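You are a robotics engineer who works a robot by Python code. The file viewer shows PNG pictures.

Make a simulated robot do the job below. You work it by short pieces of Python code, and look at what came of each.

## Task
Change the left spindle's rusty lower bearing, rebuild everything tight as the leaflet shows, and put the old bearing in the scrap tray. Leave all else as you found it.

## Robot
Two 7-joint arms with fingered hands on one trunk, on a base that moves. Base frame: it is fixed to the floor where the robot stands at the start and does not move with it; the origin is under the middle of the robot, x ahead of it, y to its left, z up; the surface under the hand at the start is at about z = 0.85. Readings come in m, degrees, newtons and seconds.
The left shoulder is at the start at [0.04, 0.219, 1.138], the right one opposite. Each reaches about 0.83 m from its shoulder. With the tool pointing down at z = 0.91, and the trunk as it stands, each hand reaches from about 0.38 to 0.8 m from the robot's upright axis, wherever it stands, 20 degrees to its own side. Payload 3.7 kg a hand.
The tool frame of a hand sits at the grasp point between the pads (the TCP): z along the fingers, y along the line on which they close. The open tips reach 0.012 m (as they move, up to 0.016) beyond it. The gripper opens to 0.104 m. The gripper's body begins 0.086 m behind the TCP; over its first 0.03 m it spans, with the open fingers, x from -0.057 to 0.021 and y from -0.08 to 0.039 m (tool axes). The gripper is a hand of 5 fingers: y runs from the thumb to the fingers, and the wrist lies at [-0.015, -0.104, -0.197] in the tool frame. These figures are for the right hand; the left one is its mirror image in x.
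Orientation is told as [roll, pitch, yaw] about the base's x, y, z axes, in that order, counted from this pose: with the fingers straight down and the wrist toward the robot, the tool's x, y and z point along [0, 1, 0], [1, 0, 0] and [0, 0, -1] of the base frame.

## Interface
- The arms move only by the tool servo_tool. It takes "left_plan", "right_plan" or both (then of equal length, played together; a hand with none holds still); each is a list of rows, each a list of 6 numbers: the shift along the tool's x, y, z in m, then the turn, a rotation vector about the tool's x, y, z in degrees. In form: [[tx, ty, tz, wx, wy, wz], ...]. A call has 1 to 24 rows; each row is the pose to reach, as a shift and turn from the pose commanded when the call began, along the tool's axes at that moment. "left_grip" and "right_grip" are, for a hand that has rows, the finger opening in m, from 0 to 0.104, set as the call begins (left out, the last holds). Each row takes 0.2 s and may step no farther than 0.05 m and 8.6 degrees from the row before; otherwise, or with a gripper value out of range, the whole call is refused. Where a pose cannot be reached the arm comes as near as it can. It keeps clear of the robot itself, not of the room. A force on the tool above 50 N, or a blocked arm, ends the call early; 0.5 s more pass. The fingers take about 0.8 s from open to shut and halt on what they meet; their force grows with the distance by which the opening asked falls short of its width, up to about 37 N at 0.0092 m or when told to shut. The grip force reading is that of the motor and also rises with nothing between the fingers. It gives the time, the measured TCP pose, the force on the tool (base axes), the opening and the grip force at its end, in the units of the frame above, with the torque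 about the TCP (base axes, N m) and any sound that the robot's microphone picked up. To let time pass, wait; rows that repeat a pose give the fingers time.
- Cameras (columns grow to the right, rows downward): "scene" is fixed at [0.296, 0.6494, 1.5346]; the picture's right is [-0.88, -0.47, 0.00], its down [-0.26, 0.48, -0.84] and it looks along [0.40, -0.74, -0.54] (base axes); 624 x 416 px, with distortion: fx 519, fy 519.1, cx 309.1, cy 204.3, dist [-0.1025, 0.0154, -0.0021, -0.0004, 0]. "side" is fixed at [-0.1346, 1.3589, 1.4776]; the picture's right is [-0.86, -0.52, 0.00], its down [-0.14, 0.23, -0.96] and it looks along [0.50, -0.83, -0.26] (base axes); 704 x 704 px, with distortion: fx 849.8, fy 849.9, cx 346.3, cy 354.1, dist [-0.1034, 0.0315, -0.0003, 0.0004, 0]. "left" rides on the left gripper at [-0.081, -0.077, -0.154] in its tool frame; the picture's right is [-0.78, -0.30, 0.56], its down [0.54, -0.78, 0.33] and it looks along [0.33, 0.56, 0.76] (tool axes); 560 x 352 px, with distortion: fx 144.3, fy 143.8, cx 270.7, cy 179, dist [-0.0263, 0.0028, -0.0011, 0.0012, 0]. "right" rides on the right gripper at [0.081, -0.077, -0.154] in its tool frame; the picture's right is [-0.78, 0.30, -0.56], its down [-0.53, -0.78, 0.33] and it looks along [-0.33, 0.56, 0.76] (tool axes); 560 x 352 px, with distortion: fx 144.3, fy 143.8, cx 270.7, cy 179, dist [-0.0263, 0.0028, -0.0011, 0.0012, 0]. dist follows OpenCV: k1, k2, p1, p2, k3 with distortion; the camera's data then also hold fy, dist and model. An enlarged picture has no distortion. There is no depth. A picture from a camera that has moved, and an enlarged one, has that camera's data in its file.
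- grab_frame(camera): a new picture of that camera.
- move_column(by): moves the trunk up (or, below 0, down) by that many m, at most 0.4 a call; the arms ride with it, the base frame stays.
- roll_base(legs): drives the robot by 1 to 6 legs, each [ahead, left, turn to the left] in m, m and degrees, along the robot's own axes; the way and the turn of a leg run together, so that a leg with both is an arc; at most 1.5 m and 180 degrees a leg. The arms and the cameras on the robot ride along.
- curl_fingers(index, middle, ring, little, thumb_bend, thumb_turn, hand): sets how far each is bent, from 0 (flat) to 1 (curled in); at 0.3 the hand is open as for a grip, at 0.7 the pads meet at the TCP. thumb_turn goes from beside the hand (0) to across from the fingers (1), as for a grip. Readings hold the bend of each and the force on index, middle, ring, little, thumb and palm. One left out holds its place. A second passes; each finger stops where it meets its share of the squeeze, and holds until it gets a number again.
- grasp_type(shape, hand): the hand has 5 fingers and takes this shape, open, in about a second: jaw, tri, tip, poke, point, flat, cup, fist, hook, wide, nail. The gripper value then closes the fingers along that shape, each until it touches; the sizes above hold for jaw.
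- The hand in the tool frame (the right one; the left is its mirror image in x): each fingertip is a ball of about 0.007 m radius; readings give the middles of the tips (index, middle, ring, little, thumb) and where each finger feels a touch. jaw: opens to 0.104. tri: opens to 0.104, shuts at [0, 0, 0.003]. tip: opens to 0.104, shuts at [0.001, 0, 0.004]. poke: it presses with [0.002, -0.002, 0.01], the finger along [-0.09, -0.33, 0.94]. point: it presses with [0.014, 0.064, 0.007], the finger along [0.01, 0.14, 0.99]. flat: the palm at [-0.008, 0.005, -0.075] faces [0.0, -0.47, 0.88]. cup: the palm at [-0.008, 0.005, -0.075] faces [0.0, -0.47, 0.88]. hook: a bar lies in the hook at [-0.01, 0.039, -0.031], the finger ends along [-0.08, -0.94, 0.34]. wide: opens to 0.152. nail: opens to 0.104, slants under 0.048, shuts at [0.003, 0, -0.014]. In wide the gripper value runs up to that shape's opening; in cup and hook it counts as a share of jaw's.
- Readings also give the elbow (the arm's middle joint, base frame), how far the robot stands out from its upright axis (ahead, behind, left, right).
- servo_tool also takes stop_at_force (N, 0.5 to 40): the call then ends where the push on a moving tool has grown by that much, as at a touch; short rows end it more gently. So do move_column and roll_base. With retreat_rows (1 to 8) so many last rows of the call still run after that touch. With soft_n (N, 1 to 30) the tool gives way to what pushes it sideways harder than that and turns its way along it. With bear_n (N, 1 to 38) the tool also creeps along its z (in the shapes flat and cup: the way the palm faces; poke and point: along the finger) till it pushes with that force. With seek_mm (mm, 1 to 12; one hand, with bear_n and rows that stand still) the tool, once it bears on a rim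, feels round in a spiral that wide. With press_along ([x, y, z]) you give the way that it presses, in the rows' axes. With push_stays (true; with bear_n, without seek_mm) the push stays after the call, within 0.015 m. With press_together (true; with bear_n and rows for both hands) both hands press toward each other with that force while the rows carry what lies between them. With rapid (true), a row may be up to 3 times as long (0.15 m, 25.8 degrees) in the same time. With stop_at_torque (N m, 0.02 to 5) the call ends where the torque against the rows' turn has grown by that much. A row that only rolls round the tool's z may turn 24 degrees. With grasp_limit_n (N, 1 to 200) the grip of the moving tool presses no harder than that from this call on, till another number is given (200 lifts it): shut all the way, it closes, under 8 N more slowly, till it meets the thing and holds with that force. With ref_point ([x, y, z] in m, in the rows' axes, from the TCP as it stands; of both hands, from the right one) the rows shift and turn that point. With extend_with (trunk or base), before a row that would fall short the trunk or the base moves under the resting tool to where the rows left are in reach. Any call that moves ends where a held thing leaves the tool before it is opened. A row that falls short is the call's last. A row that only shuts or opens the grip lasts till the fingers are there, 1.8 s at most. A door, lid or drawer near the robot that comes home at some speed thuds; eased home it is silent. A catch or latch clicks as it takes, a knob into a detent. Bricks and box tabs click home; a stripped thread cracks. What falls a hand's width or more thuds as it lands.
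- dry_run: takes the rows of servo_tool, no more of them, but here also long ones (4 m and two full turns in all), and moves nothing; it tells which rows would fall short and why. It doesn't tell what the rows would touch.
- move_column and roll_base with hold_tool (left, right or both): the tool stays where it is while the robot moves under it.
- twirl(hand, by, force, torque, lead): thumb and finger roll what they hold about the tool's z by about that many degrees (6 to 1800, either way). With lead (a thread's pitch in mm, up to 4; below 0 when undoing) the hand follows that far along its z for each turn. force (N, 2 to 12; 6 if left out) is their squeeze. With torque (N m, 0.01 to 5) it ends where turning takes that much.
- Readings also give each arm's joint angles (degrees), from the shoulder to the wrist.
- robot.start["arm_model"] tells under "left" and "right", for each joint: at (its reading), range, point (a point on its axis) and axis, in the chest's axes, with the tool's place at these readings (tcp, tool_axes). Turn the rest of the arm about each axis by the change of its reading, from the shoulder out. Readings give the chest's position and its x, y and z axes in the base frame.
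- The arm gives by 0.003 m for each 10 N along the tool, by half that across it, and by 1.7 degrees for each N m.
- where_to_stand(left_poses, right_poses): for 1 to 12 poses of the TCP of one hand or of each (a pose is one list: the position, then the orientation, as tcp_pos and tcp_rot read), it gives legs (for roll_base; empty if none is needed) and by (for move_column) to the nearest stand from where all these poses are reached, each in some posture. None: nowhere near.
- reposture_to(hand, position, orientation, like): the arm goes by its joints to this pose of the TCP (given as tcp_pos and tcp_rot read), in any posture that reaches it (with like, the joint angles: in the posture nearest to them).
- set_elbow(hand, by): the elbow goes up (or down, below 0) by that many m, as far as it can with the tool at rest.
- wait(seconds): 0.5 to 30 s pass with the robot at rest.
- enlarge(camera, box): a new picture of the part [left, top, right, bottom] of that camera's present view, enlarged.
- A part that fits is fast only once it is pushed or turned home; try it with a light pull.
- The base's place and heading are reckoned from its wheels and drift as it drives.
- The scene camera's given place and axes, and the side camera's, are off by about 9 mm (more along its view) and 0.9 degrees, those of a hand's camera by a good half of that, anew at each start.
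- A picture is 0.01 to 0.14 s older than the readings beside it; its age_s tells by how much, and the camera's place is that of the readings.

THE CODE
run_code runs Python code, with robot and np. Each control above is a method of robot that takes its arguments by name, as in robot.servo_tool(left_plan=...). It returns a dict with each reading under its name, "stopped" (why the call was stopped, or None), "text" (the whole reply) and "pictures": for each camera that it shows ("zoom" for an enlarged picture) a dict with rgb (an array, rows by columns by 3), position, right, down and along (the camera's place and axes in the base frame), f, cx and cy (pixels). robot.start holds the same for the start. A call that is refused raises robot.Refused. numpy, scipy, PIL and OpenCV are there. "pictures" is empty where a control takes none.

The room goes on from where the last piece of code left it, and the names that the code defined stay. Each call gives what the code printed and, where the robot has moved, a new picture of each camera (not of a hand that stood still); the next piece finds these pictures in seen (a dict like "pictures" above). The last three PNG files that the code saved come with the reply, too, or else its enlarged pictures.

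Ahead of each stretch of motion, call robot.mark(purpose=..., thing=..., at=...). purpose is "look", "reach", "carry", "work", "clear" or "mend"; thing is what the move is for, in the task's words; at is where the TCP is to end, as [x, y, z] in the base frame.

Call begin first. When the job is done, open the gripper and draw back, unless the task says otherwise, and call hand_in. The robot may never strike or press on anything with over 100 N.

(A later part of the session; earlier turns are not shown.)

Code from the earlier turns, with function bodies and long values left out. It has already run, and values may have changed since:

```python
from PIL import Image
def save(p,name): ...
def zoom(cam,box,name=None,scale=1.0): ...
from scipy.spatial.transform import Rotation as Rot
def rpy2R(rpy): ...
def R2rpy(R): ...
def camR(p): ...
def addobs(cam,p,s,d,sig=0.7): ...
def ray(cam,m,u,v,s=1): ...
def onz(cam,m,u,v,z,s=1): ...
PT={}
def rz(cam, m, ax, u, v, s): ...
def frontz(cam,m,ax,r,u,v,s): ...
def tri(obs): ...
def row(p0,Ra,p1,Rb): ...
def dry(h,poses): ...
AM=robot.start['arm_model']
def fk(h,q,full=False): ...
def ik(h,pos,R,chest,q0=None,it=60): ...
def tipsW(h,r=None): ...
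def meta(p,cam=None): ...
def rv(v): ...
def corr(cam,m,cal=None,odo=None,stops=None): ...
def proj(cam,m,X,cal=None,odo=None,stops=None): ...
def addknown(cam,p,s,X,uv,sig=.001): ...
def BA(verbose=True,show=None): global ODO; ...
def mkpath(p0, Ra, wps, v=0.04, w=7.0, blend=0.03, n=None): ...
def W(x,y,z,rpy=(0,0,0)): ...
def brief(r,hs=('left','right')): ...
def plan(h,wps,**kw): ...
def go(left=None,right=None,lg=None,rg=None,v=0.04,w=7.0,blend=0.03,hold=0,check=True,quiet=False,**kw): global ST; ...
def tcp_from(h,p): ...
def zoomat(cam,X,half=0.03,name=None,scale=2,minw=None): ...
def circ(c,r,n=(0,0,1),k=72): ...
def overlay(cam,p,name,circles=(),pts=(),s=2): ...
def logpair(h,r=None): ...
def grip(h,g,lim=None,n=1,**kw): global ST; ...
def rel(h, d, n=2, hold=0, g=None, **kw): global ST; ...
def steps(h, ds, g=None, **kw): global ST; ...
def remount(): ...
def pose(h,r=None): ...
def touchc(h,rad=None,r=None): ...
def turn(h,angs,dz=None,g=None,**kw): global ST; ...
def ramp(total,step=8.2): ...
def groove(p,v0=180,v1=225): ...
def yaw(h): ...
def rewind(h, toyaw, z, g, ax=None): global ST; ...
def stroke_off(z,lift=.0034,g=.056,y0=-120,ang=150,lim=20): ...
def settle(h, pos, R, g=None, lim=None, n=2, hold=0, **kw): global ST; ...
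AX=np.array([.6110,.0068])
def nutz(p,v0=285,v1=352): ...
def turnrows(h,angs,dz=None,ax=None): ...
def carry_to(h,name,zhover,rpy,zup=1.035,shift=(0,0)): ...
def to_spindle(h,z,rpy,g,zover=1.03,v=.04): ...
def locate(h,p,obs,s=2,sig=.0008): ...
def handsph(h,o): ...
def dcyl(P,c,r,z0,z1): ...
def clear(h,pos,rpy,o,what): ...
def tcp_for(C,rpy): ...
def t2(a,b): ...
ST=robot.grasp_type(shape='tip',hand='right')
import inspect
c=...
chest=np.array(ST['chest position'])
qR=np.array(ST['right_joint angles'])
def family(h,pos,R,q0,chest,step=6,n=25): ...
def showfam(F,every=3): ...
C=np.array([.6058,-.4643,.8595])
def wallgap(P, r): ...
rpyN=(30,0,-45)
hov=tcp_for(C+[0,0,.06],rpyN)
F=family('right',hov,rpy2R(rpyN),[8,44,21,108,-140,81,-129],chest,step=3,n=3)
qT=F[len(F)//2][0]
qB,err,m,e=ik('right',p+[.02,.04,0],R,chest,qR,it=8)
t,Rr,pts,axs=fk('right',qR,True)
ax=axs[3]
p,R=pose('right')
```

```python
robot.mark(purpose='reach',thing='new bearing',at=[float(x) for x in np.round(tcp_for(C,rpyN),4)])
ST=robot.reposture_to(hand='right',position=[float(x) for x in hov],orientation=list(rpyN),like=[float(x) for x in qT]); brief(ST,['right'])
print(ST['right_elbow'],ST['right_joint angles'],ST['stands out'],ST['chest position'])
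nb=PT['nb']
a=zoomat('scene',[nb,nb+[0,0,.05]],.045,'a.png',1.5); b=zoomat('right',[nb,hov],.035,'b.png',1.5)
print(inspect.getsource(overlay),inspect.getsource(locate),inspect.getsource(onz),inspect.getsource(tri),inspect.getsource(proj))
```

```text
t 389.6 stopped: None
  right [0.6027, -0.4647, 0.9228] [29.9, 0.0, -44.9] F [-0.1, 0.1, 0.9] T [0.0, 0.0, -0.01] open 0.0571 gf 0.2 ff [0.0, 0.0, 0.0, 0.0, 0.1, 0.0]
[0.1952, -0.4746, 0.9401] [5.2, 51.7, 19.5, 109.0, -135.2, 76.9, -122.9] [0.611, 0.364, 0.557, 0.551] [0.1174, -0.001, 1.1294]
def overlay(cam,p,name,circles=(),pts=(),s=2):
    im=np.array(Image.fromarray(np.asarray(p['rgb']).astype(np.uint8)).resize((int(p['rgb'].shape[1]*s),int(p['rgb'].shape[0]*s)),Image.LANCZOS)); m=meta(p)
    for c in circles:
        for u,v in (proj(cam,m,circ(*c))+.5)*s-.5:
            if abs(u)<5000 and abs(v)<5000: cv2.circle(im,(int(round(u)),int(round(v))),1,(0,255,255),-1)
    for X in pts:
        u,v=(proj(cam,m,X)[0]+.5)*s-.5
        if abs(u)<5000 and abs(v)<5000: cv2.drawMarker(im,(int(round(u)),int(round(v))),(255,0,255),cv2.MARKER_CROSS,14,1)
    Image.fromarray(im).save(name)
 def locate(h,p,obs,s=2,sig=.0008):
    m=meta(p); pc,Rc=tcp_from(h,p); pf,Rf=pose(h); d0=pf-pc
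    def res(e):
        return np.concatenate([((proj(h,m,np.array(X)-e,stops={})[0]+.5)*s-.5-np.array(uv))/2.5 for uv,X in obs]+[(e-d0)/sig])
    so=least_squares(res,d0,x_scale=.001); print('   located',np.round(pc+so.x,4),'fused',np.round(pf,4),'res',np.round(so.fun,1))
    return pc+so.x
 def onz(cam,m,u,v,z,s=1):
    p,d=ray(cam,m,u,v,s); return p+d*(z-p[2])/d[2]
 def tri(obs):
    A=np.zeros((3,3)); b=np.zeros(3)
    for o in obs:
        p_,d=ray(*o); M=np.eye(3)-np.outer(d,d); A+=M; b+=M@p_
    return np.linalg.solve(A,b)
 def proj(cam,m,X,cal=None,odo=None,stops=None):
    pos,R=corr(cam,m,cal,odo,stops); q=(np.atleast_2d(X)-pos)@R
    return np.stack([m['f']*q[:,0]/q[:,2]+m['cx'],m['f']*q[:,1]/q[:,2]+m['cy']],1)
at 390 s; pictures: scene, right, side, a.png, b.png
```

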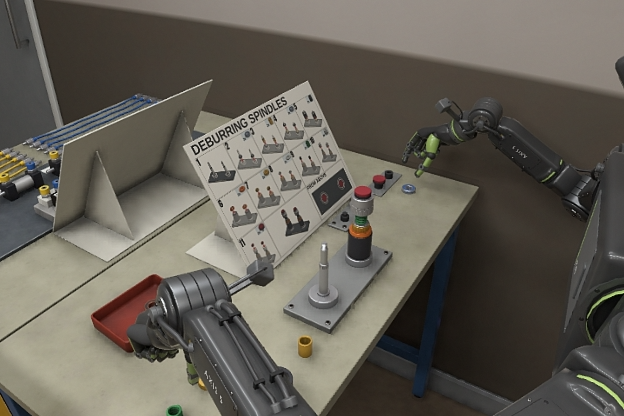

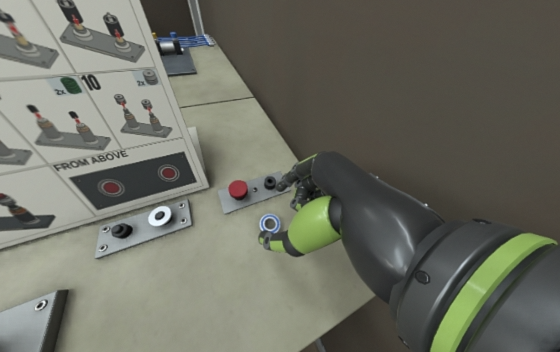

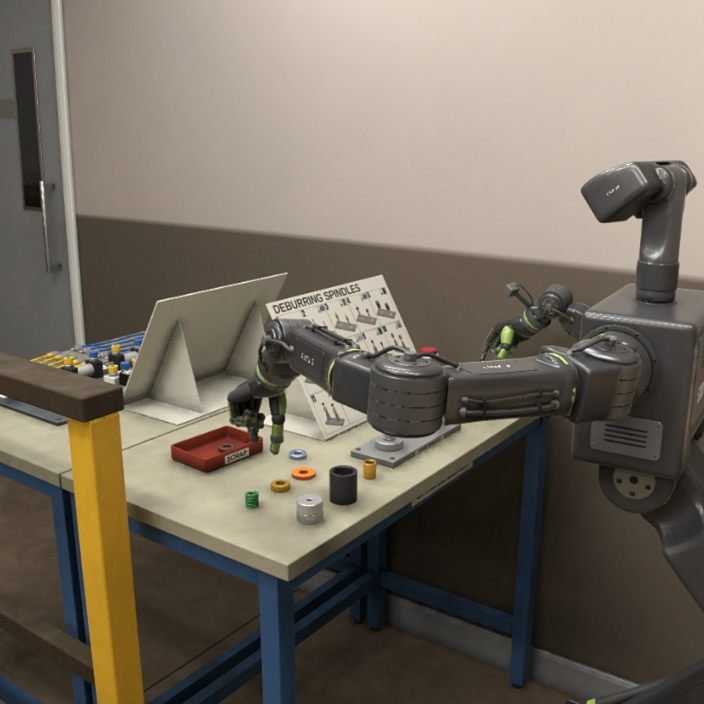

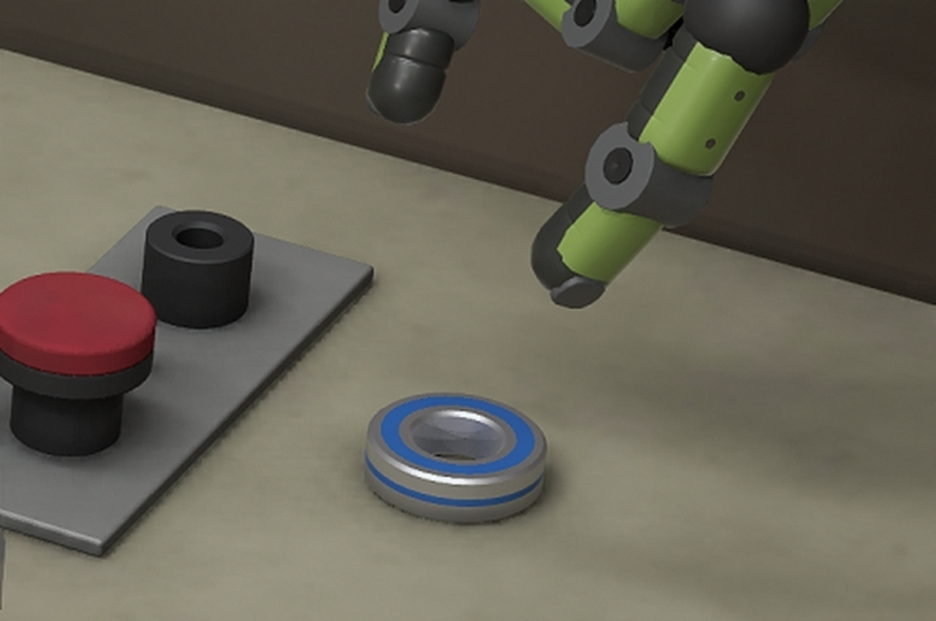

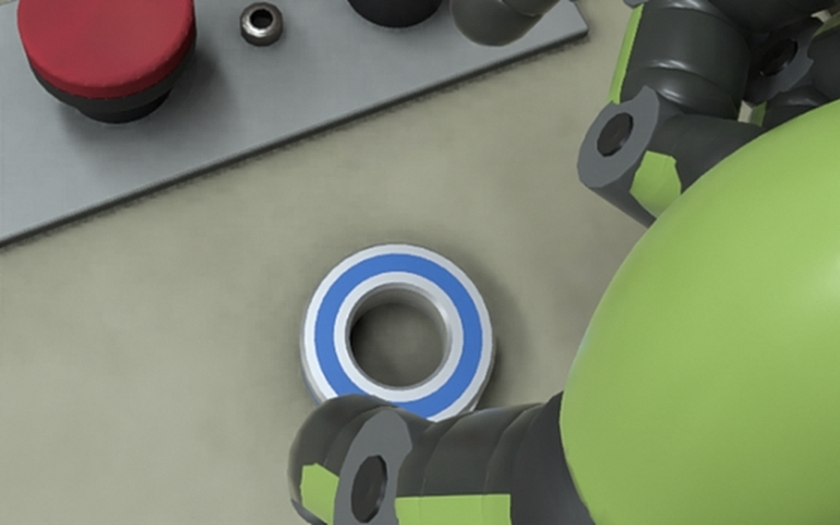

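```python
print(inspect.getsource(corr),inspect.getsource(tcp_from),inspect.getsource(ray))
def bluefit(p,lo=40):
    im=np.asarray(p['rgb']).astype(int); M=((im[...,2]-im[...,0])>lo)&(im[...,2]>90)
    return M
m=meta(b); X=onz('right',m,398.5,335.5,.8612,1.5); pc,Rc=tcp_from('right',b); pf,Rf=pose('right')
print('hand cam',X,'tcp cam',pc,'fused',pf,'reading',ST['right_tcp_pos'])
print('scene',onz('scene',meta(a),458,434,.8612,1.5))
print('rel',X-pc, 'from fk',fk('right',np.array(ST['right_joint angles']))[0]+ST['chest position'])
overlay('right',b,'b.png',circles=[(X,.0175),(X,.0085)] if False else (),pts=[X,nb],s=1.5)
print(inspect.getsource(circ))
```

```text
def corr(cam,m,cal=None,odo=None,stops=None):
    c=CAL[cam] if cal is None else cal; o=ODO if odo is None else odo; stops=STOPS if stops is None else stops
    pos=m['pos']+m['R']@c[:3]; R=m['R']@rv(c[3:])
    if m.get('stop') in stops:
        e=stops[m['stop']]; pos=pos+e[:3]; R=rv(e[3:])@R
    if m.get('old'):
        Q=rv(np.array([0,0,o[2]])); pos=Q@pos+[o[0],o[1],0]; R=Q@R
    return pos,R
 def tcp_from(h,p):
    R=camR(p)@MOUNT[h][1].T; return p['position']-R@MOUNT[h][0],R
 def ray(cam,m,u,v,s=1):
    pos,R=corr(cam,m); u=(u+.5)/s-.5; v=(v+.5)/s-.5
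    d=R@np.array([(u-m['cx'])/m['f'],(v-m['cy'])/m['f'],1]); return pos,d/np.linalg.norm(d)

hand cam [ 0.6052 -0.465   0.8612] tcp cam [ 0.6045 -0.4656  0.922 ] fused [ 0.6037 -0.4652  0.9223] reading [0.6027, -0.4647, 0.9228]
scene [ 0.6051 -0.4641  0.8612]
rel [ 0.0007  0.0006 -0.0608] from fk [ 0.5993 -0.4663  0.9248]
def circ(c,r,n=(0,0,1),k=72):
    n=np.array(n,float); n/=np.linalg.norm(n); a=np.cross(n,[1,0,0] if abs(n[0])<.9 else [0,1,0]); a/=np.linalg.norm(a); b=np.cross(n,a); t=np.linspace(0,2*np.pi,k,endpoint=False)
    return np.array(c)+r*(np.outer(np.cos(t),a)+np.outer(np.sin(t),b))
at 390 s; pictures: b.png
```

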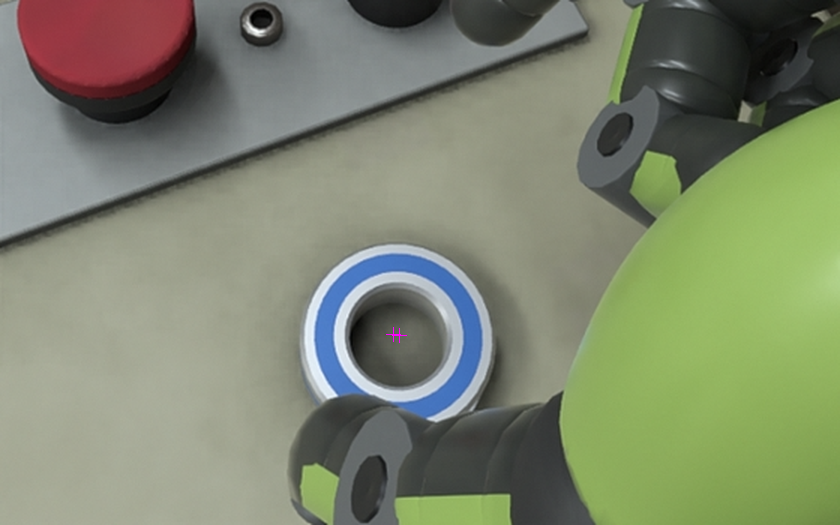

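```python
NBc=np.array([.6052,-.4646,.8597]); tgt=tcp_for(NBc,rpyN); print(tgt,clear('right',tgt,rpyN,.054,['table','socket']))
go(right=[(tgt,rpy2R(rpyN))],v=.022,rg=.052)
print(ST['right_elbow'],ST['right_fingertips'])
pf,Rf=pose('right'); print('fused',pf,R2rpy(Rf),'err',(pf-tgt)*1000)
T=np.array(ST['right_fingertips']); tips=pf+T[[0,4]]@Rf.T; print(tips)
a=zoomat('scene',[NBc],.045,None); b=zoomat('right',[NBc],.04,None)
overlay('scene',a,'a.png',pts=list(tips),s=1.5); overlay('right',b,'b.png',pts=list(tips)+[[.6052,-.4646,.8612]],s=1.5)
```

```text
[ 0.604  -0.4658  0.8627] {'table': (1, 4), 'socket': (22, 1)}
t 390.9 stopped: None
  right [0.6032, -0.4662, 0.8627] [29.8, 0.0, -44.9] F [-0.4, 0.6, 0.1] T [0.03, 0.03, -0.02] open 0.051 gf 0.1 ff [0.0, 0.1, 0.0, 0.0, 0.1, 0.1]
[0.1804, -0.4546, 0.9212] [[-0.0002, 0.0333, 0.0041], [-0.0091, -0.0037, -0.0469], [-0.0241, -0.0069, -0.0549], [-0.0358, -0.008, -0.0621], [-0.0005, -0.0337, 0.0026]]
fused [ 0.6034 -0.4662  0.8636] [ 29.8084  -0.0754 -44.8556] err [-0.5978 -0.3149  0.8397]
[[ 0.6283 -0.4883  0.86  ]
 [ 0.5801 -0.4418  0.861 ]]
at 391 s; pictures: scene, right, side, a.png, b.png
```

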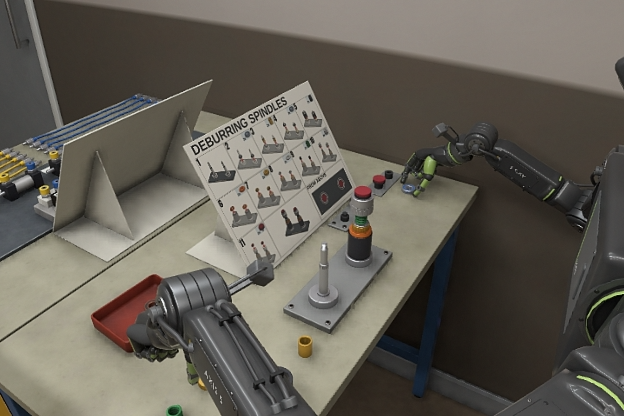

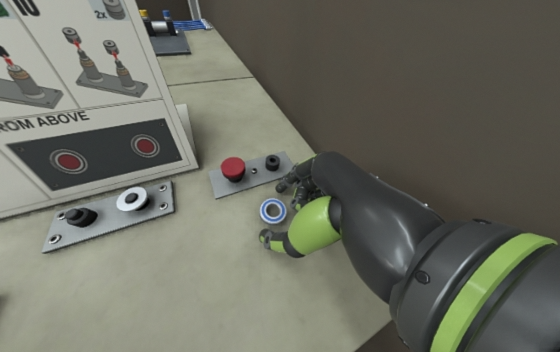

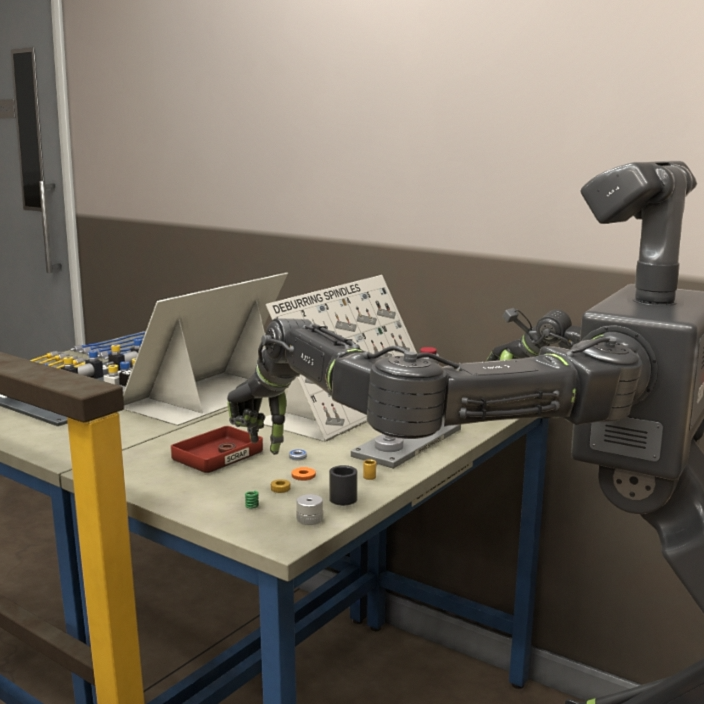

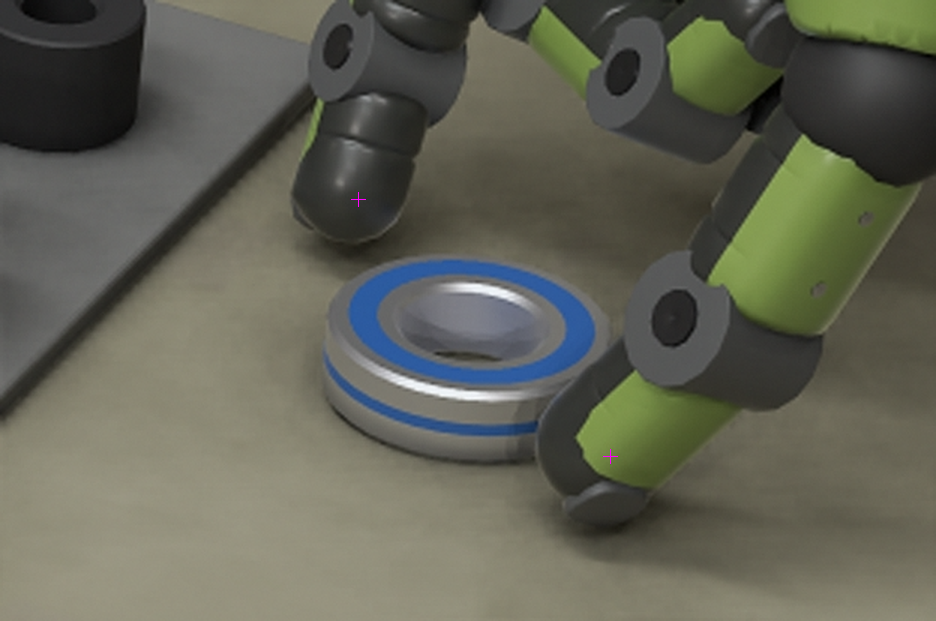

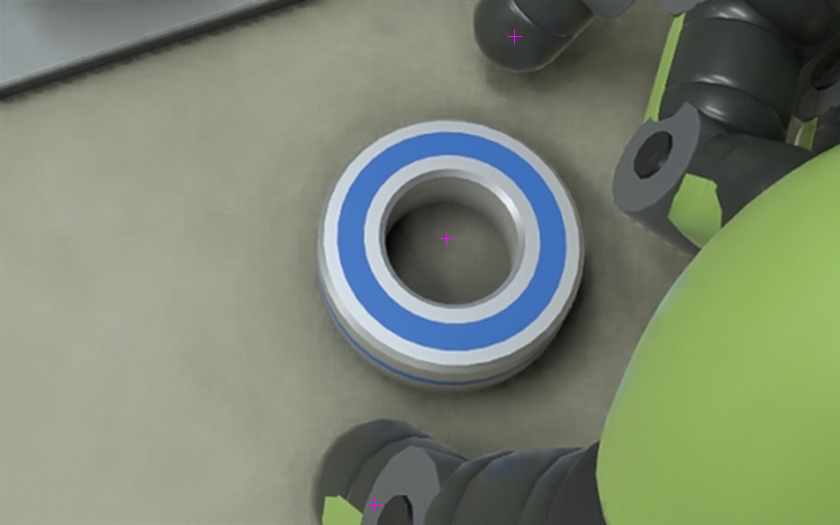

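```python
steps('right',[[.0002,0,-.0008],[.0004,0,-.0017]],stop_at_force=2)
grip('right',0.0,12,n=2); print(ST['right_touch'])
pf,Rf=pose('right'); print('fused',pf,R2rpy(Rf))
a=zoomat('scene',[NBc],.045,'a.png',1.5); b=zoomat('right',[NBc],.04,'b.png',1.5)
```

```text
t 391.6 stopped: None
  right [0.6038, -0.467, 0.8626] [29.9, 0.0, -44.9] F [-0.2, -0.2, 0.9] T [0.02, 0.01, -0.01] open 0.0515 gf 0.0 ff [0.1, 0.0, 0.1, 0.1, 1.0, 0.0]
t 392.5 stopped: None
  right [0.6042, -0.4665, 0.8628] [29.9, 0.0, -44.9] F [-0.35, 0.04, 1.87] T [0.01, 0.05, -0.01] open 0.0309 gf 0.1 ff [1.6, 0.1, 0.0, 0.0, 2.4, 0.0]
   tips [-0.0001, 0.0218, 0.0049] [-0.0091, -0.0037, -0.0469] [0.0004, -0.0266, 0.0027]
[[-0.0043, 0.0208, 0.0091], None, None, None, [-0.0035, -0.0264, 0.0111]]
fused [ 0.6044 -0.4658  0.8627] [ 29.8636  -0.1005 -44.8924]
at 392 s; pictures: scene, right, side, a.png, b.png
```

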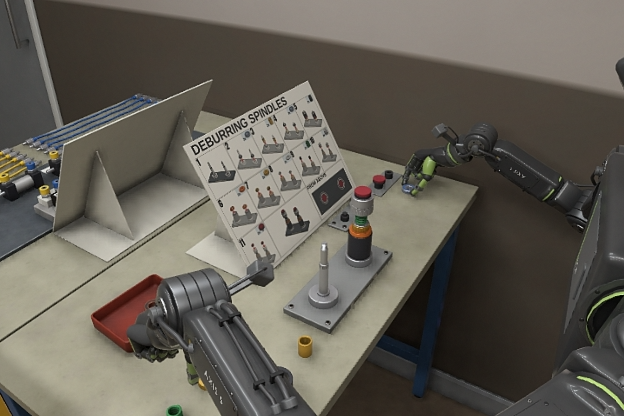

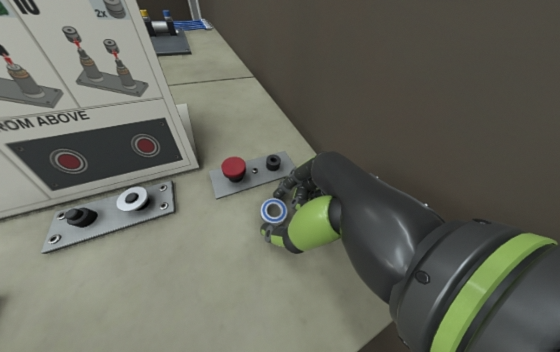

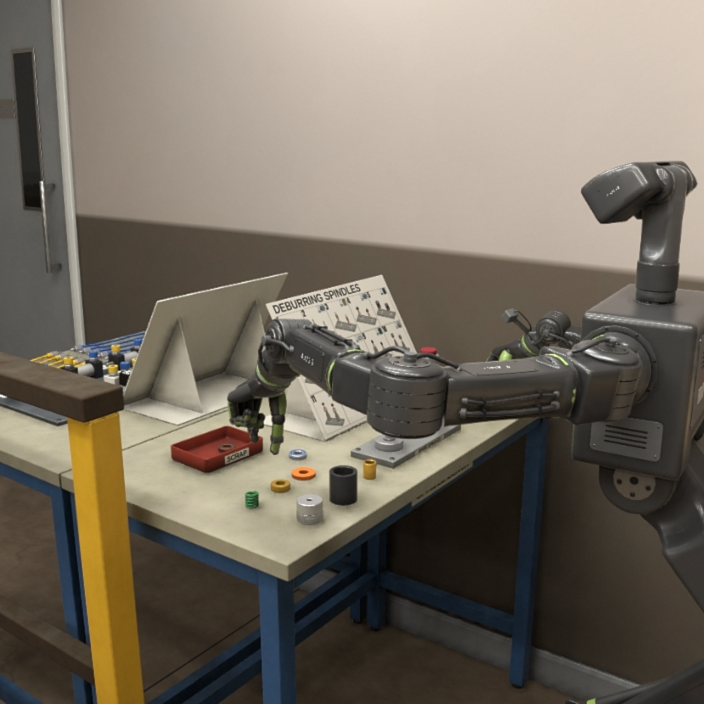

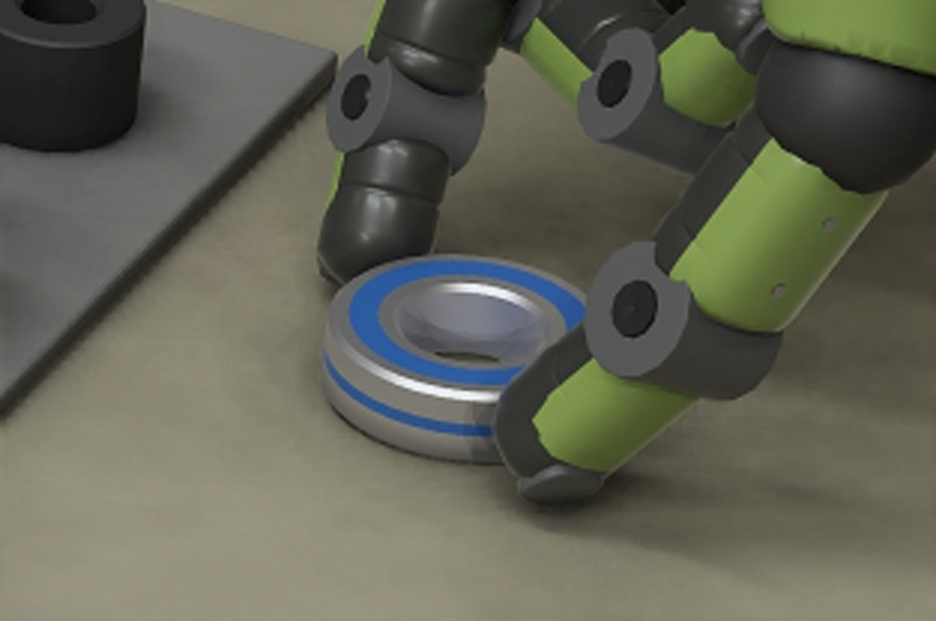

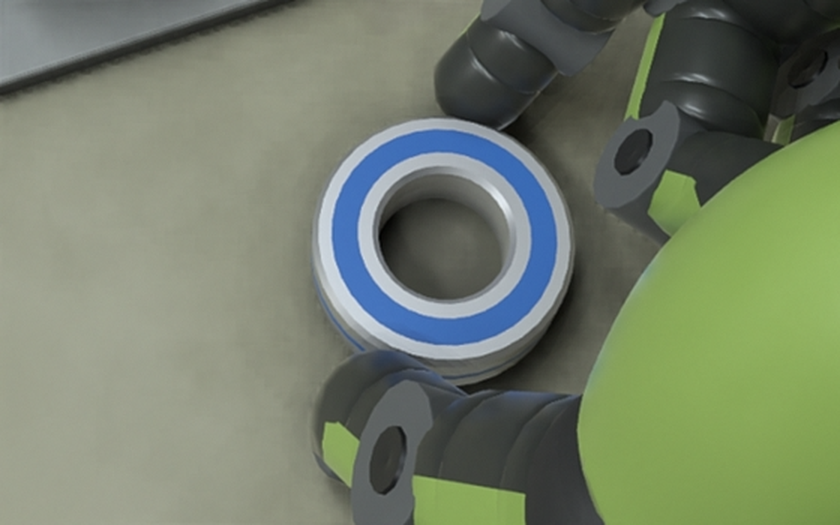

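```python
steps('right',[[0,0,.0005],[0,0,.0005]],g=0.0,grasp_limit_n=12); print(ST['right_touch'],ST['right_fingertips'][0],ST['right_fingertips'][4])
a=zoomat('scene',[NBc],.045,'a.png',1.5); b=zoomat('right',[NBc],.04,'b.png',1.5); BN0=b
```

```text
t 393.4 stopped: None
  right [0.6041, -0.4668, 0.8623] [29.8, 0.1, -44.9] F [-1.5, -0.3, 1.4] T [0.02, 0.0, -0.04] open 0.0289 gf 5.9 ff [10.4, 0.0, 0.0, 0.0, 11.5, 0.0]
[[0.0001, 0.0147, 0.0045], None, None, None, [0.001, -0.0203, 0.0048]] [0.0001, 0.0193, 0.0044] [0.0011, -0.024, 0.0034]
at 393 s; pictures: scene, side, a.png, b.png
```

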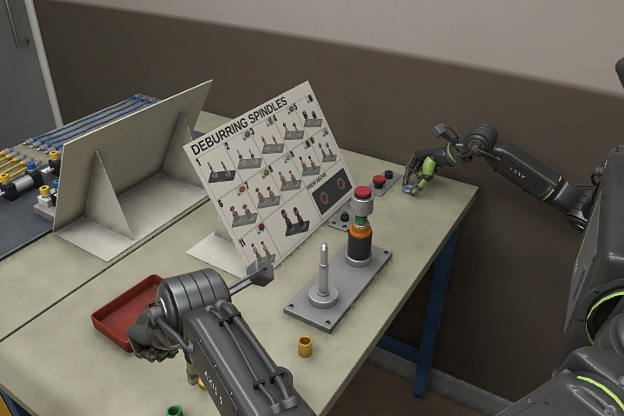

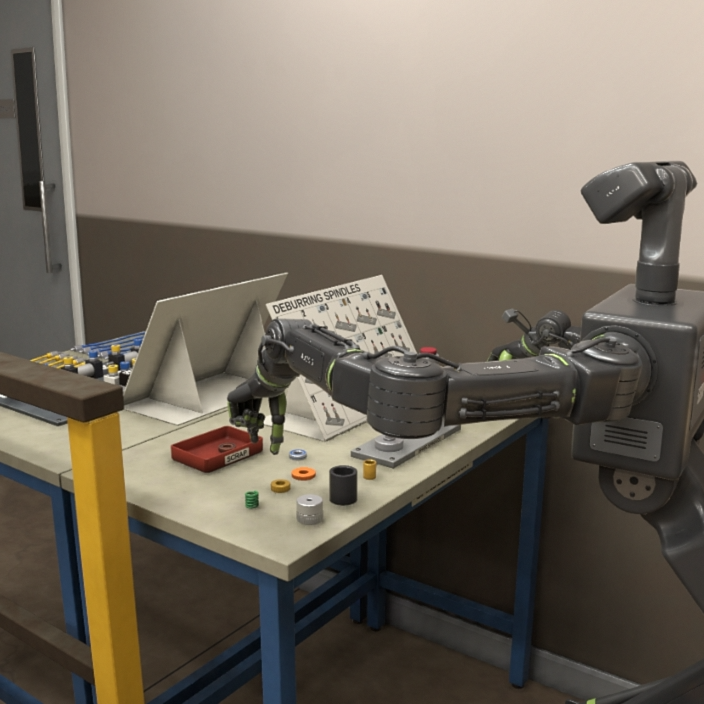

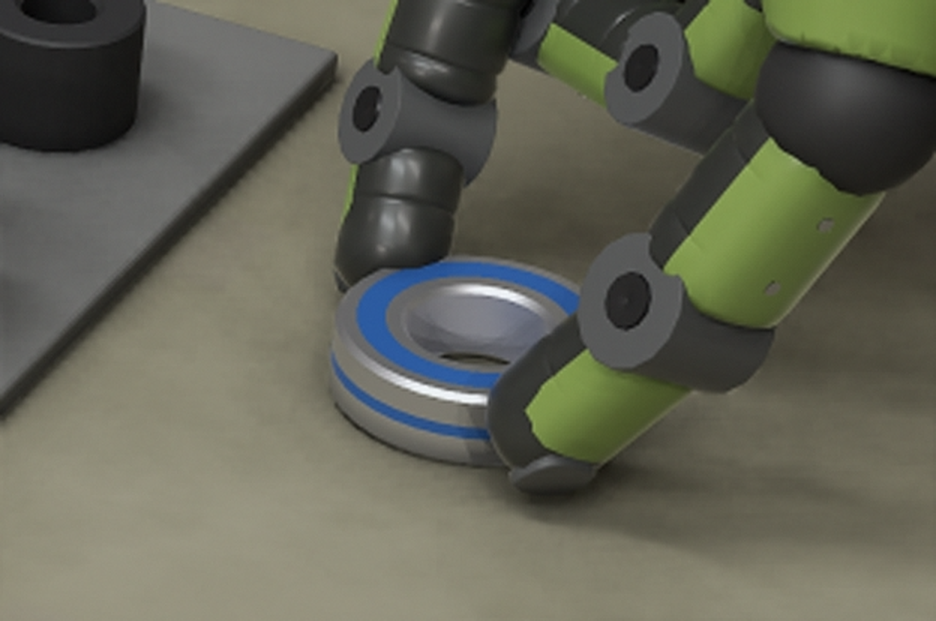

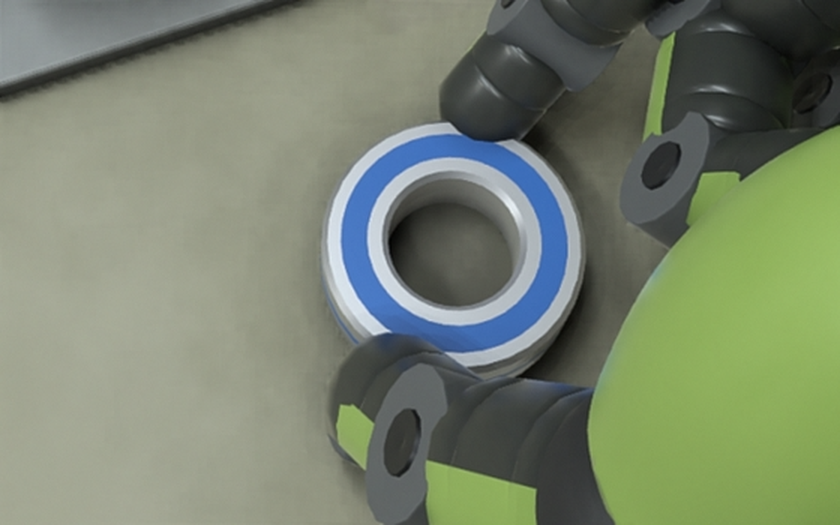

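```python
def simpath(h,wps,what=('right',),o=.035,**kw):
    rows=plan(h,wps,**kw); p0,R0_=pose(h); q=np.array(ST[h+'_joint angles']); ch=np.array(ST['chest position'])
    a=AM[h]; lo,hi=np.array(a['range']).T
    for rw in rows:
        P=p0+R0_@np.array(rw[:3]); Rr=R0_@Rot.from_rotvec(rw[3:],degrees=True).as_matrix()
        q,err,mg,el=ik(h,P,Rr,ch,q,it=8)
        print(np.round(P,3),np.round(q),'el',np.round(el,3),'m',round(mg),'err',round(err,4),clear(h,P,R2rpy(Rr),o,what))
    return rows
p0,R=pose('right'); RN=R.copy()
CH=np.array([.0005,-.0028,.0046])   # pinch centre in the tool frame
Rt=rpy2R(rpyN); hovS=np.array([*AX,1.012])-Rt@CH
wps=[(p0+[0,0,.06],R),W(.60,-.33,1.01,rpyN),W(.60,-.17,1.075,rpyN),W(hovS[0],hovS[1]-.02,1.07,rpyN),(hovS,Rt)]
rows=simpath('right',wps,what=('right','shaft'),v=.04,blend=.04)
print(robot.dry_run(right_plan=rows)['text'])
```

```text
[ 0.604 -0.466  0.881] [   2.   49.   18.  107. -138.   72. -125.] el [ 0.185 -0.46   0.925] m 26 err 0.0 {'right': (234, 25), 'shaft': (394, 25)}
[ 0.604 -0.461  0.919] [   6.   51.   18.  109. -136.   77. -122.] el [ 0.196 -0.47   0.939] m 28 err 0.0 {'right': (237, 25), 'shaft': (397, 25)}
[ 0.603 -0.432  0.944] [  10.   52.   15.  114. -136.   82. -117.] el [ 0.209 -0.473  0.945] m 28 err 0.0 {'right': (221, 25), 'shaft': (379, 25)}
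[ 0.602 -0.4    0.965] [  15.   53.   11.  118. -138.   88. -111.] el [ 0.225 -0.473  0.952] m 26 err 0.0 {'right': (204, 25), 'shaft': (357, 25)}
[ 0.601 -0.368  0.986] [  22.   53.    5.  122. -138.   94. -106.] el [ 0.248 -0.471  0.959] m 21 err 0.0 {'right': (185, 4), 'shaft': (339, 25)}
[ 0.6   -0.335  1.005] [  30.   51.   -2.  125. -139.  100. -101.] el [ 0.275 -0.464  0.966] m 15 err 0.0 {'right': (153, 4), 'shaft': (310, 4)}
[ 0.6   -0.301  1.022] [  38.   48.   -9.  127. -141.  106.  -97.] el [ 0.306 -0.451  0.973] m 9 err 0.0 {'right': (118, 4), 'shaft': (277, 4)}
[ 0.6   -0.265  1.036] [  46.   43.  -16.  128. -143.  113.  -93.] el [ 0.339 -0.432  0.98 ] m 2 err 0.0 {'right': (83, 4), 'shaft': (243, 4)}
[ 0.6   -0.229  1.051] [  54.   41.  -25.  128. -142.  115.  -87.] el [ 0.367 -0.419  1.001] m 0 err 0.0156 {'right': (51, 4), 'shaft': (212, 4)}
[ 0.6   -0.194  1.065] [  64.   40.  -35.  127. -139.  115.  -77.] el [ 0.391 -0.412  1.034] m 0 err 0.0283 {'right': (31, 4), 'shaft': (182, 4)}
[ 0.601 -0.156  1.073] [  73.   37.  -46.  126. -135.  115.  -69.] el [ 0.411 -0.399  1.068] m 0 err 0.0261 {'right': (32, 4), 'shaft': (151, 4)}
[ 0.604 -0.118  1.073] [  80.   33.  -55.  123. -133.  115.  -61.] el [ 0.429 -0.378  1.093] m 0 err 0.0184 {'right': (33, 0), 'shaft': (120, 4)}
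[ 0.607 -0.08   1.072] [  85.   28.  -62.  120. -132.  115.  -56.] el [ 0.445 -0.351  1.112] m 0 err 0.0118 {'right': (37, 0), 'shaft': (91, 4)}
[ 0.609 -0.042  1.071] [  88.   22.  -67.  115. -132.  115.  -51.] el [ 0.458 -0.32   1.126] m 0 err 0.007 {'right': (45, 14), 'shaft': (71, 4)}
[ 0.611 -0.011  1.052] [  87.   17.  -70.  113. -135.  115.  -49.] el [ 0.466 -0.293  1.119] m 0 err 0.0003 {'right': (43, 14), 'shaft': (47, 4)}
[ 0.611 -0.002  1.028] [  85.   16.  -73.  112. -137.  114.  -47.] el [ 0.466 -0.288  1.107] m 1 err 0.0 {'right': (41, 14), 'shaft': (25, 4)}
[0.611 0.003 1.016] [  84.   16.  -74.  112. -139.  113.  -46.] el [ 0.467 -0.285  1.1  ] m 2 err 0.0 {'right': (38, 16), 'shaft': (16, 4)}
every row is in reach
right fingertips at the last pose, as now bent (base frame): [[0.628, -0.01, 1.014], [0.587, -0.02, 1.059], [0.571, -0.03, 1.057], [0.562, -0.039, 1.057], [0.598, 0.021, 1.015]]
at 393 s; pictures: scene, side
```

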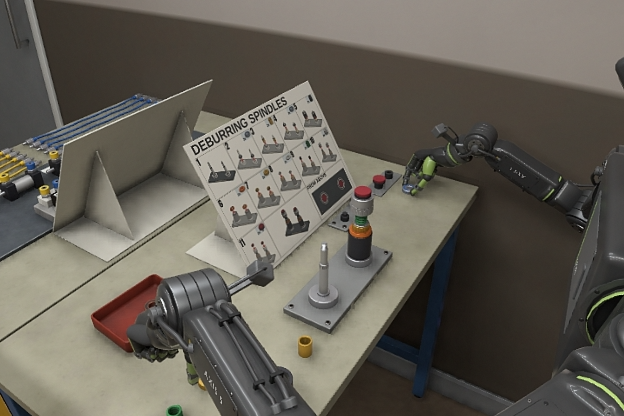

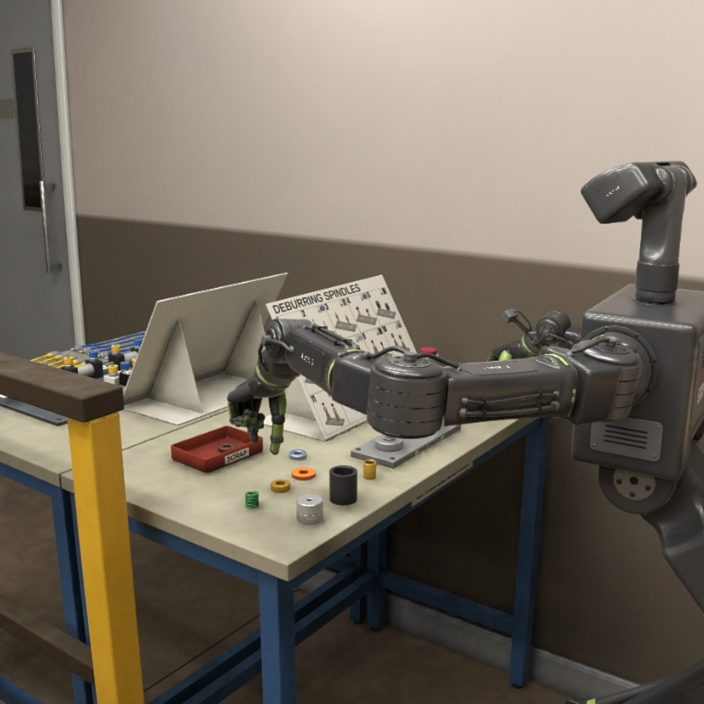

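```python
wps=[(p0+[0,0,.06],R),W(.605,-.30,.96,(30,0,-32)),W(.605,-.215,1.075,(30,0,-22)),W(hovS[0],hovS[1]-.025,1.07,(30,0,-34)),(hovS,Rt)]
rows=simpath('right',wps,what=('right','shaft'),v=.04,blend=.05)
print(robot.dry_run(right_plan=rows)['text'])
```

```text
[ 0.604 -0.466  0.882] [   2.   49.   18.  107. -138.   72. -125.] el [ 0.185 -0.46   0.925] m 26 err 0.0 {'right': (234, 25), 'shaft': (394, 25)}
[ 0.604 -0.458  0.919] [   6.   51.   18.  109. -136.   77. -122.] el [ 0.196 -0.469  0.938] m 28 err 0.0 {'right': (235, 25), 'shaft': (395, 25)}
[ 0.604 -0.422  0.932] [   9.   51.   15.  113. -135.   80. -120.] el [ 0.206 -0.469  0.94 ] m 29 err 0.0 {'right': (211, 25), 'shaft': (370, 25)}
[ 0.605 -0.384  0.941] [  12.   51.   10.  117. -136.   83. -117.] el [ 0.218 -0.467  0.94 ] m 27 err 0.0 {'right': (186, 25), 'shaft': (342, 25)}
[ 0.605 -0.346  0.95 ] [  16.   50.    5.  121. -136.   85. -115.] el [ 0.234 -0.462  0.94 ] m 23 err 0.0 {'right': (164, 25), 'shaft': (315, 25)}
[ 0.605 -0.31   0.964] [  22.   49.   -0.  123. -136.   89. -113.] el [ 0.255 -0.457  0.943] m 21 err 0.0 {'right': (132, 4), 'shaft': (287, 4)}
[ 0.605 -0.28   0.988] [  30.   47.   -5.  124. -134.   94. -111.] el [ 0.284 -0.45   0.952] m 20 err 0.0 {'right': (103, 4), 'shaft': (260, 4)}
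[ 0.605 -0.256  1.019] [  39.   45.   -9.  124. -132.   99. -110.] el [ 0.314 -0.442  0.966] m 16 err 0.0 {'right': (80, 4), 'shaft': (239, 4)}
[ 0.605 -0.232  1.049] [  47.   43.  -13.  123. -130.  104. -109.] el [ 0.345 -0.429  0.983] m 11 err 0.0 {'right': (59, 4), 'shaft': (220, 4)}
[ 0.606 -0.199  1.069] [  54.   38.  -17.  123. -130.  108. -106.] el [ 0.374 -0.409  0.996] m 7 err 0.0 {'right': (42, 4), 'shaft': (195, 4)}
[ 0.607 -0.16   1.074] [  59.   33.  -24.  123. -136.  112.  -99.] el [ 0.399 -0.382  1.004] m 3 err 0.0 {'right': (33, 4), 'shaft': (161, 4)}
[ 0.608 -0.121  1.073] [  62.   27.  -31.  123. -141.  115.  -93.] el [ 0.419 -0.354  1.01 ] m 0 err 0.0021 {'right': (32, 4), 'shaft': (126, 4)}
[ 0.609 -0.082  1.072] [  67.   23.  -39.  121. -143.  115.  -85.] el [ 0.436 -0.331  1.026] m 0 err 0.0142 {'right': (40, 0), 'shaft': (95, 4)}
[ 0.61  -0.044  1.07 ] [  72.   19.  -47.  118. -144.  115.  -76.] el [ 0.451 -0.307  1.046] m 0 err 0.0194 {'right': (43, 14), 'shaft': (73, 4)}
[ 0.611 -0.013  1.049] [  75.   15.  -57.  115. -146.  115.  -65.] el [ 0.46  -0.285  1.057] m 0 err 0.0254 {'right': (38, 14), 'shaft': (45, 4)}
[ 0.611 -0.002  1.027] [  76.   14.  -64.  113. -146.  115.  -57.] el [ 0.462 -0.278  1.064] m 0 err 0.0237 {'right': (39, 14), 'shaft': (24, 4)}
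[0.611 0.003 1.016] [  78.   14.  -68.  112. -145.  115.  -51.] el [ 0.465 -0.275  1.072] m 0 err 0.017 {'right': (38, 16), 'shaft': (16, 4)}
every row is in reach
right fingertips at the last pose, as now bent (base frame): [[0.628, -0.01, 1.014], [0.587, -0.02, 1.059], [0.571, -0.03, 1.057], [0.562, -0.039, 1.057], [0.598, 0.021, 1.015]]
at 393 s; pictures: scene, side
```

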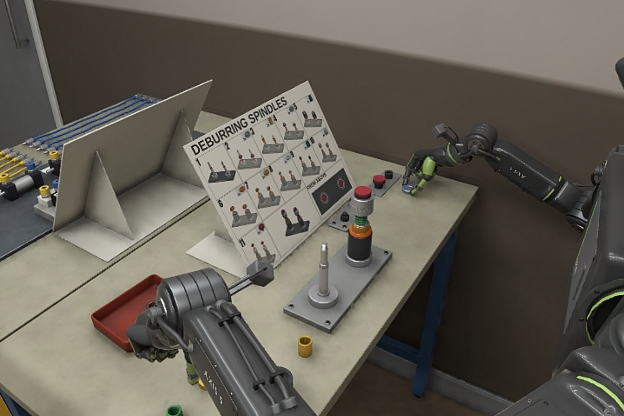

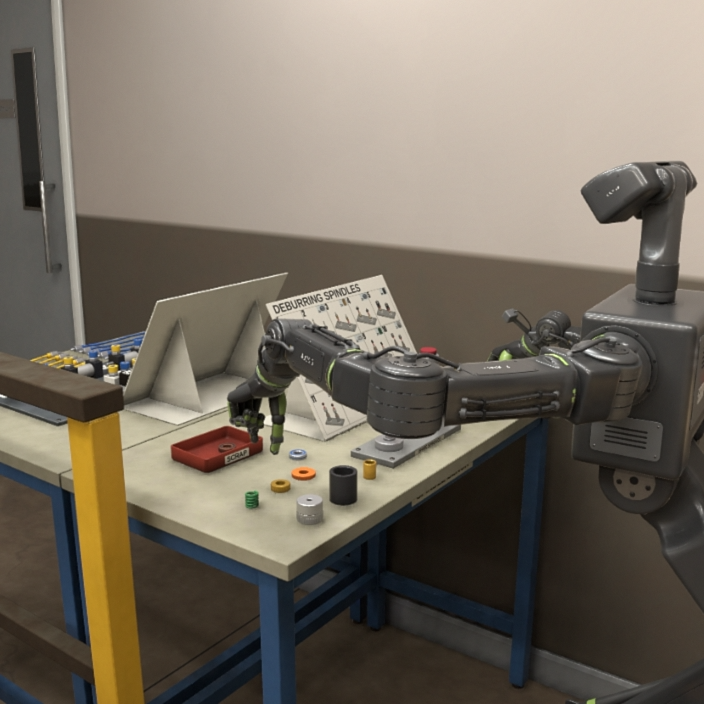

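```python
robot.mark(purpose='carry',thing='new bearing',at=[float(x) for x in np.round(np.array([*AX,.893])-Rt@CH,4)])
hovS=np.array([*AX,1.016])-Rt@CH
wps=[(p0+[0,0,.06],R),W(.605,-.30,.96,(30,0,-32)),W(.605,-.215,1.08,(30,0,-22)),W(hovS[0],hovS[1]-.025,1.075,(30,0,-34)),(hovS,Rt)]
go(right=wps,v=.038,blend=.05); print(ST['right_elbow'],ST['right_joint angles'],ST['right_touch'],ST['chest position'])
pf,Rf=pose('right'); c=pf+Rf@CH; print('pinch centre',c,R2rpy(Rf))
a=zoomat('scene',[[*AX,1.0]],.04,'a.png',1.5); b=zoomat('right',[c],.04,'b.png',1.5); d=zoomat('left',[[*AX,1.0]],.04,'c.png',1.5)
```

```text
t 395.2 stopped: stopped in row 7 (right hand): the held thing left the tool; the commanded pose is now the measured one
  right [0.603, -0.3368, 0.9532] [30.0, -0.1, -35.5] F [0.3, 0.1, 0.2] T [-0.01, 0.02, 0.03] open 0.0076 gf 0.0 ff [0.0, 0.1, 0.1, 0.0, 0.1, 0.0]
Traceback (most recent call last):
  File "code98", line 4, in <module>
    go(right=wps,v=.038,blend=.05); print(ST['right_elbow'],ST['right_joint angles'],ST['right_touch'],ST['chest position'])
                                                                                     ~~^^^^^^^^^^^^^^^
KeyError: 'right_touch'
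at 395 s; pictures: scene, right, side
```

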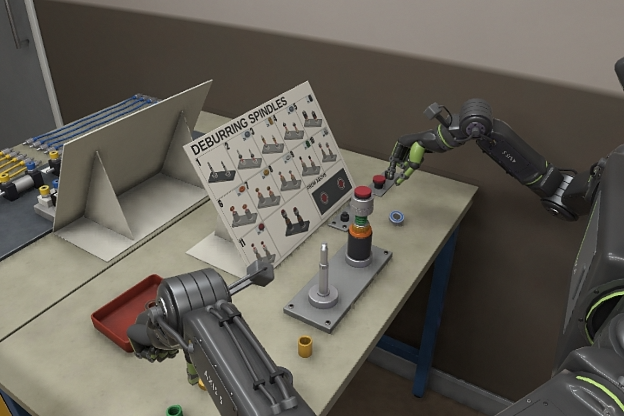

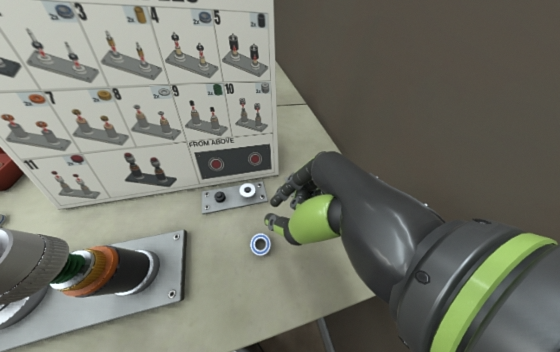

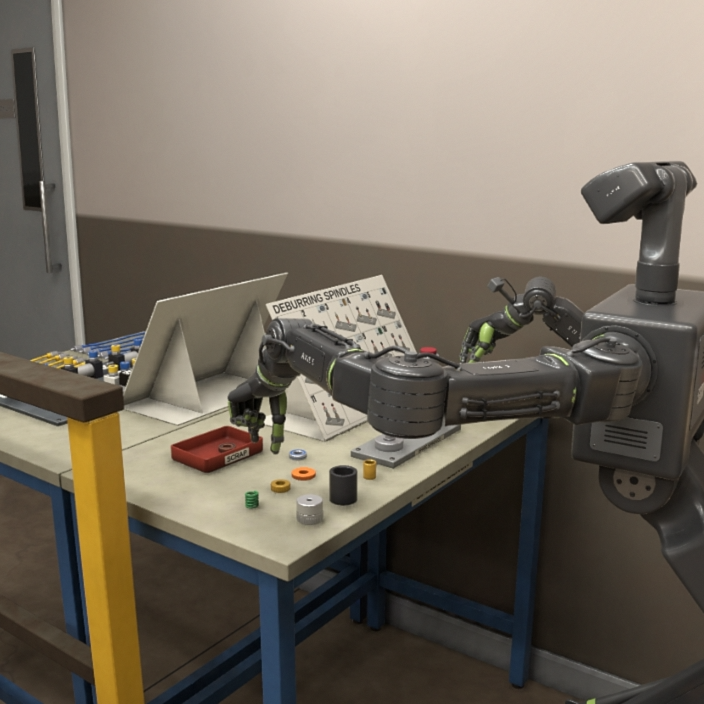

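```python
print(ST['text'])
g=robot.grab_frame(camera='scene')['pictures']['scene']; Image.fromarray(np.asarray(g['rgb']).astype(np.uint8)).resize((1248,832),Image.LANCZOS).save('c.png')
a=zoomat('scene',[[.58,-.35,.86]],.06,'a.png',1.5); b=zoomat('right',[[.58,-.35,.86]],.06,'b.png',1.5)
```

```text
time_s: 395.2
left_tcp_pos: [0.6796, 0.3111, 0.9621]
left_tcp_rot: [0.1, 0.0, -19.8]
left_wrist_force: [-0.7, -1.6, 0.9]
left_torque: [-0.01, 0.01, -0.01]
left_opening: 0.0436
left_grasp_force: 0.0
left_shape: tip
left_bend: [0.52, 0.93, 0.95, 0.96, 0.53, 1.0]
left_finger forces: [0.1, 0.0, 0.1, 0.1, 0.0, 0.1]
left_fingertips: [[-0.0001, 0.0292, 0.0036], [0.009, -0.0045, -0.0472], [0.0252, -0.0072, -0.0567], [0.0358, -0.009, -0.0622], [0.0002, -0.0301, 0.0033]]
left_joint angles: [99.1, 62.2, -96.9, 92.6, 86.7, -54.5, 12.6]
left_elbow: [0.321, 0.491, 1.1533]
right_tcp_pos: [0.603, -0.3368, 0.9532]
right_tcp_rot: [30.0, -0.1, -35.5]
right_wrist_force: [0.3, 0.1, 0.2]
right_torque: [-0.01, 0.02, 0.03]
right_opening: 0.0076
right_grasp_force: 0.0
right_shape: tip
right_bend: [0.66, 0.93, 0.95, 0.96, 0.66, 1.0]
right_finger forces: [0.0, 0.1, 0.1, 0.0, 0.1, 0.0]
right_fingertips: [[0.0012, 0.0094, 0.0042], [-0.0077, -0.0041, -0.0465], [-0.0249, -0.0075, -0.0547], [-0.0366, -0.0081, -0.062], [-0.0003, -0.0136, 0.0038]]
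right_joint angles: [17.4, 49.4, 4.3, 122.5, -137.0, 87.1, -113.2]
right_elbow: [0.2367, -0.4609, 0.939]
right joints allow a turn about the tool's z of: [300.0, -40.0]
trunk travel left (down, up): [-0.367, 0.105]
robot x, y, heading: [0.1192, 0.0022, 0.4]
stands out: [0.61, 0.365, 0.556, 0.539]
chest position: [0.1187, -0.0011, 1.128]
chest axes: [[1.0, 0.0021, -0.0009], [-0.0021, 1.0, 0.0009], [0.0009, -0.0009, 1.0]]
stops so far: 1
stopped in row 7 (right hand): the held thing left the tool; the commanded pose is now the measured one
at 395 s; pictures: c.png, a.png, b.png
```

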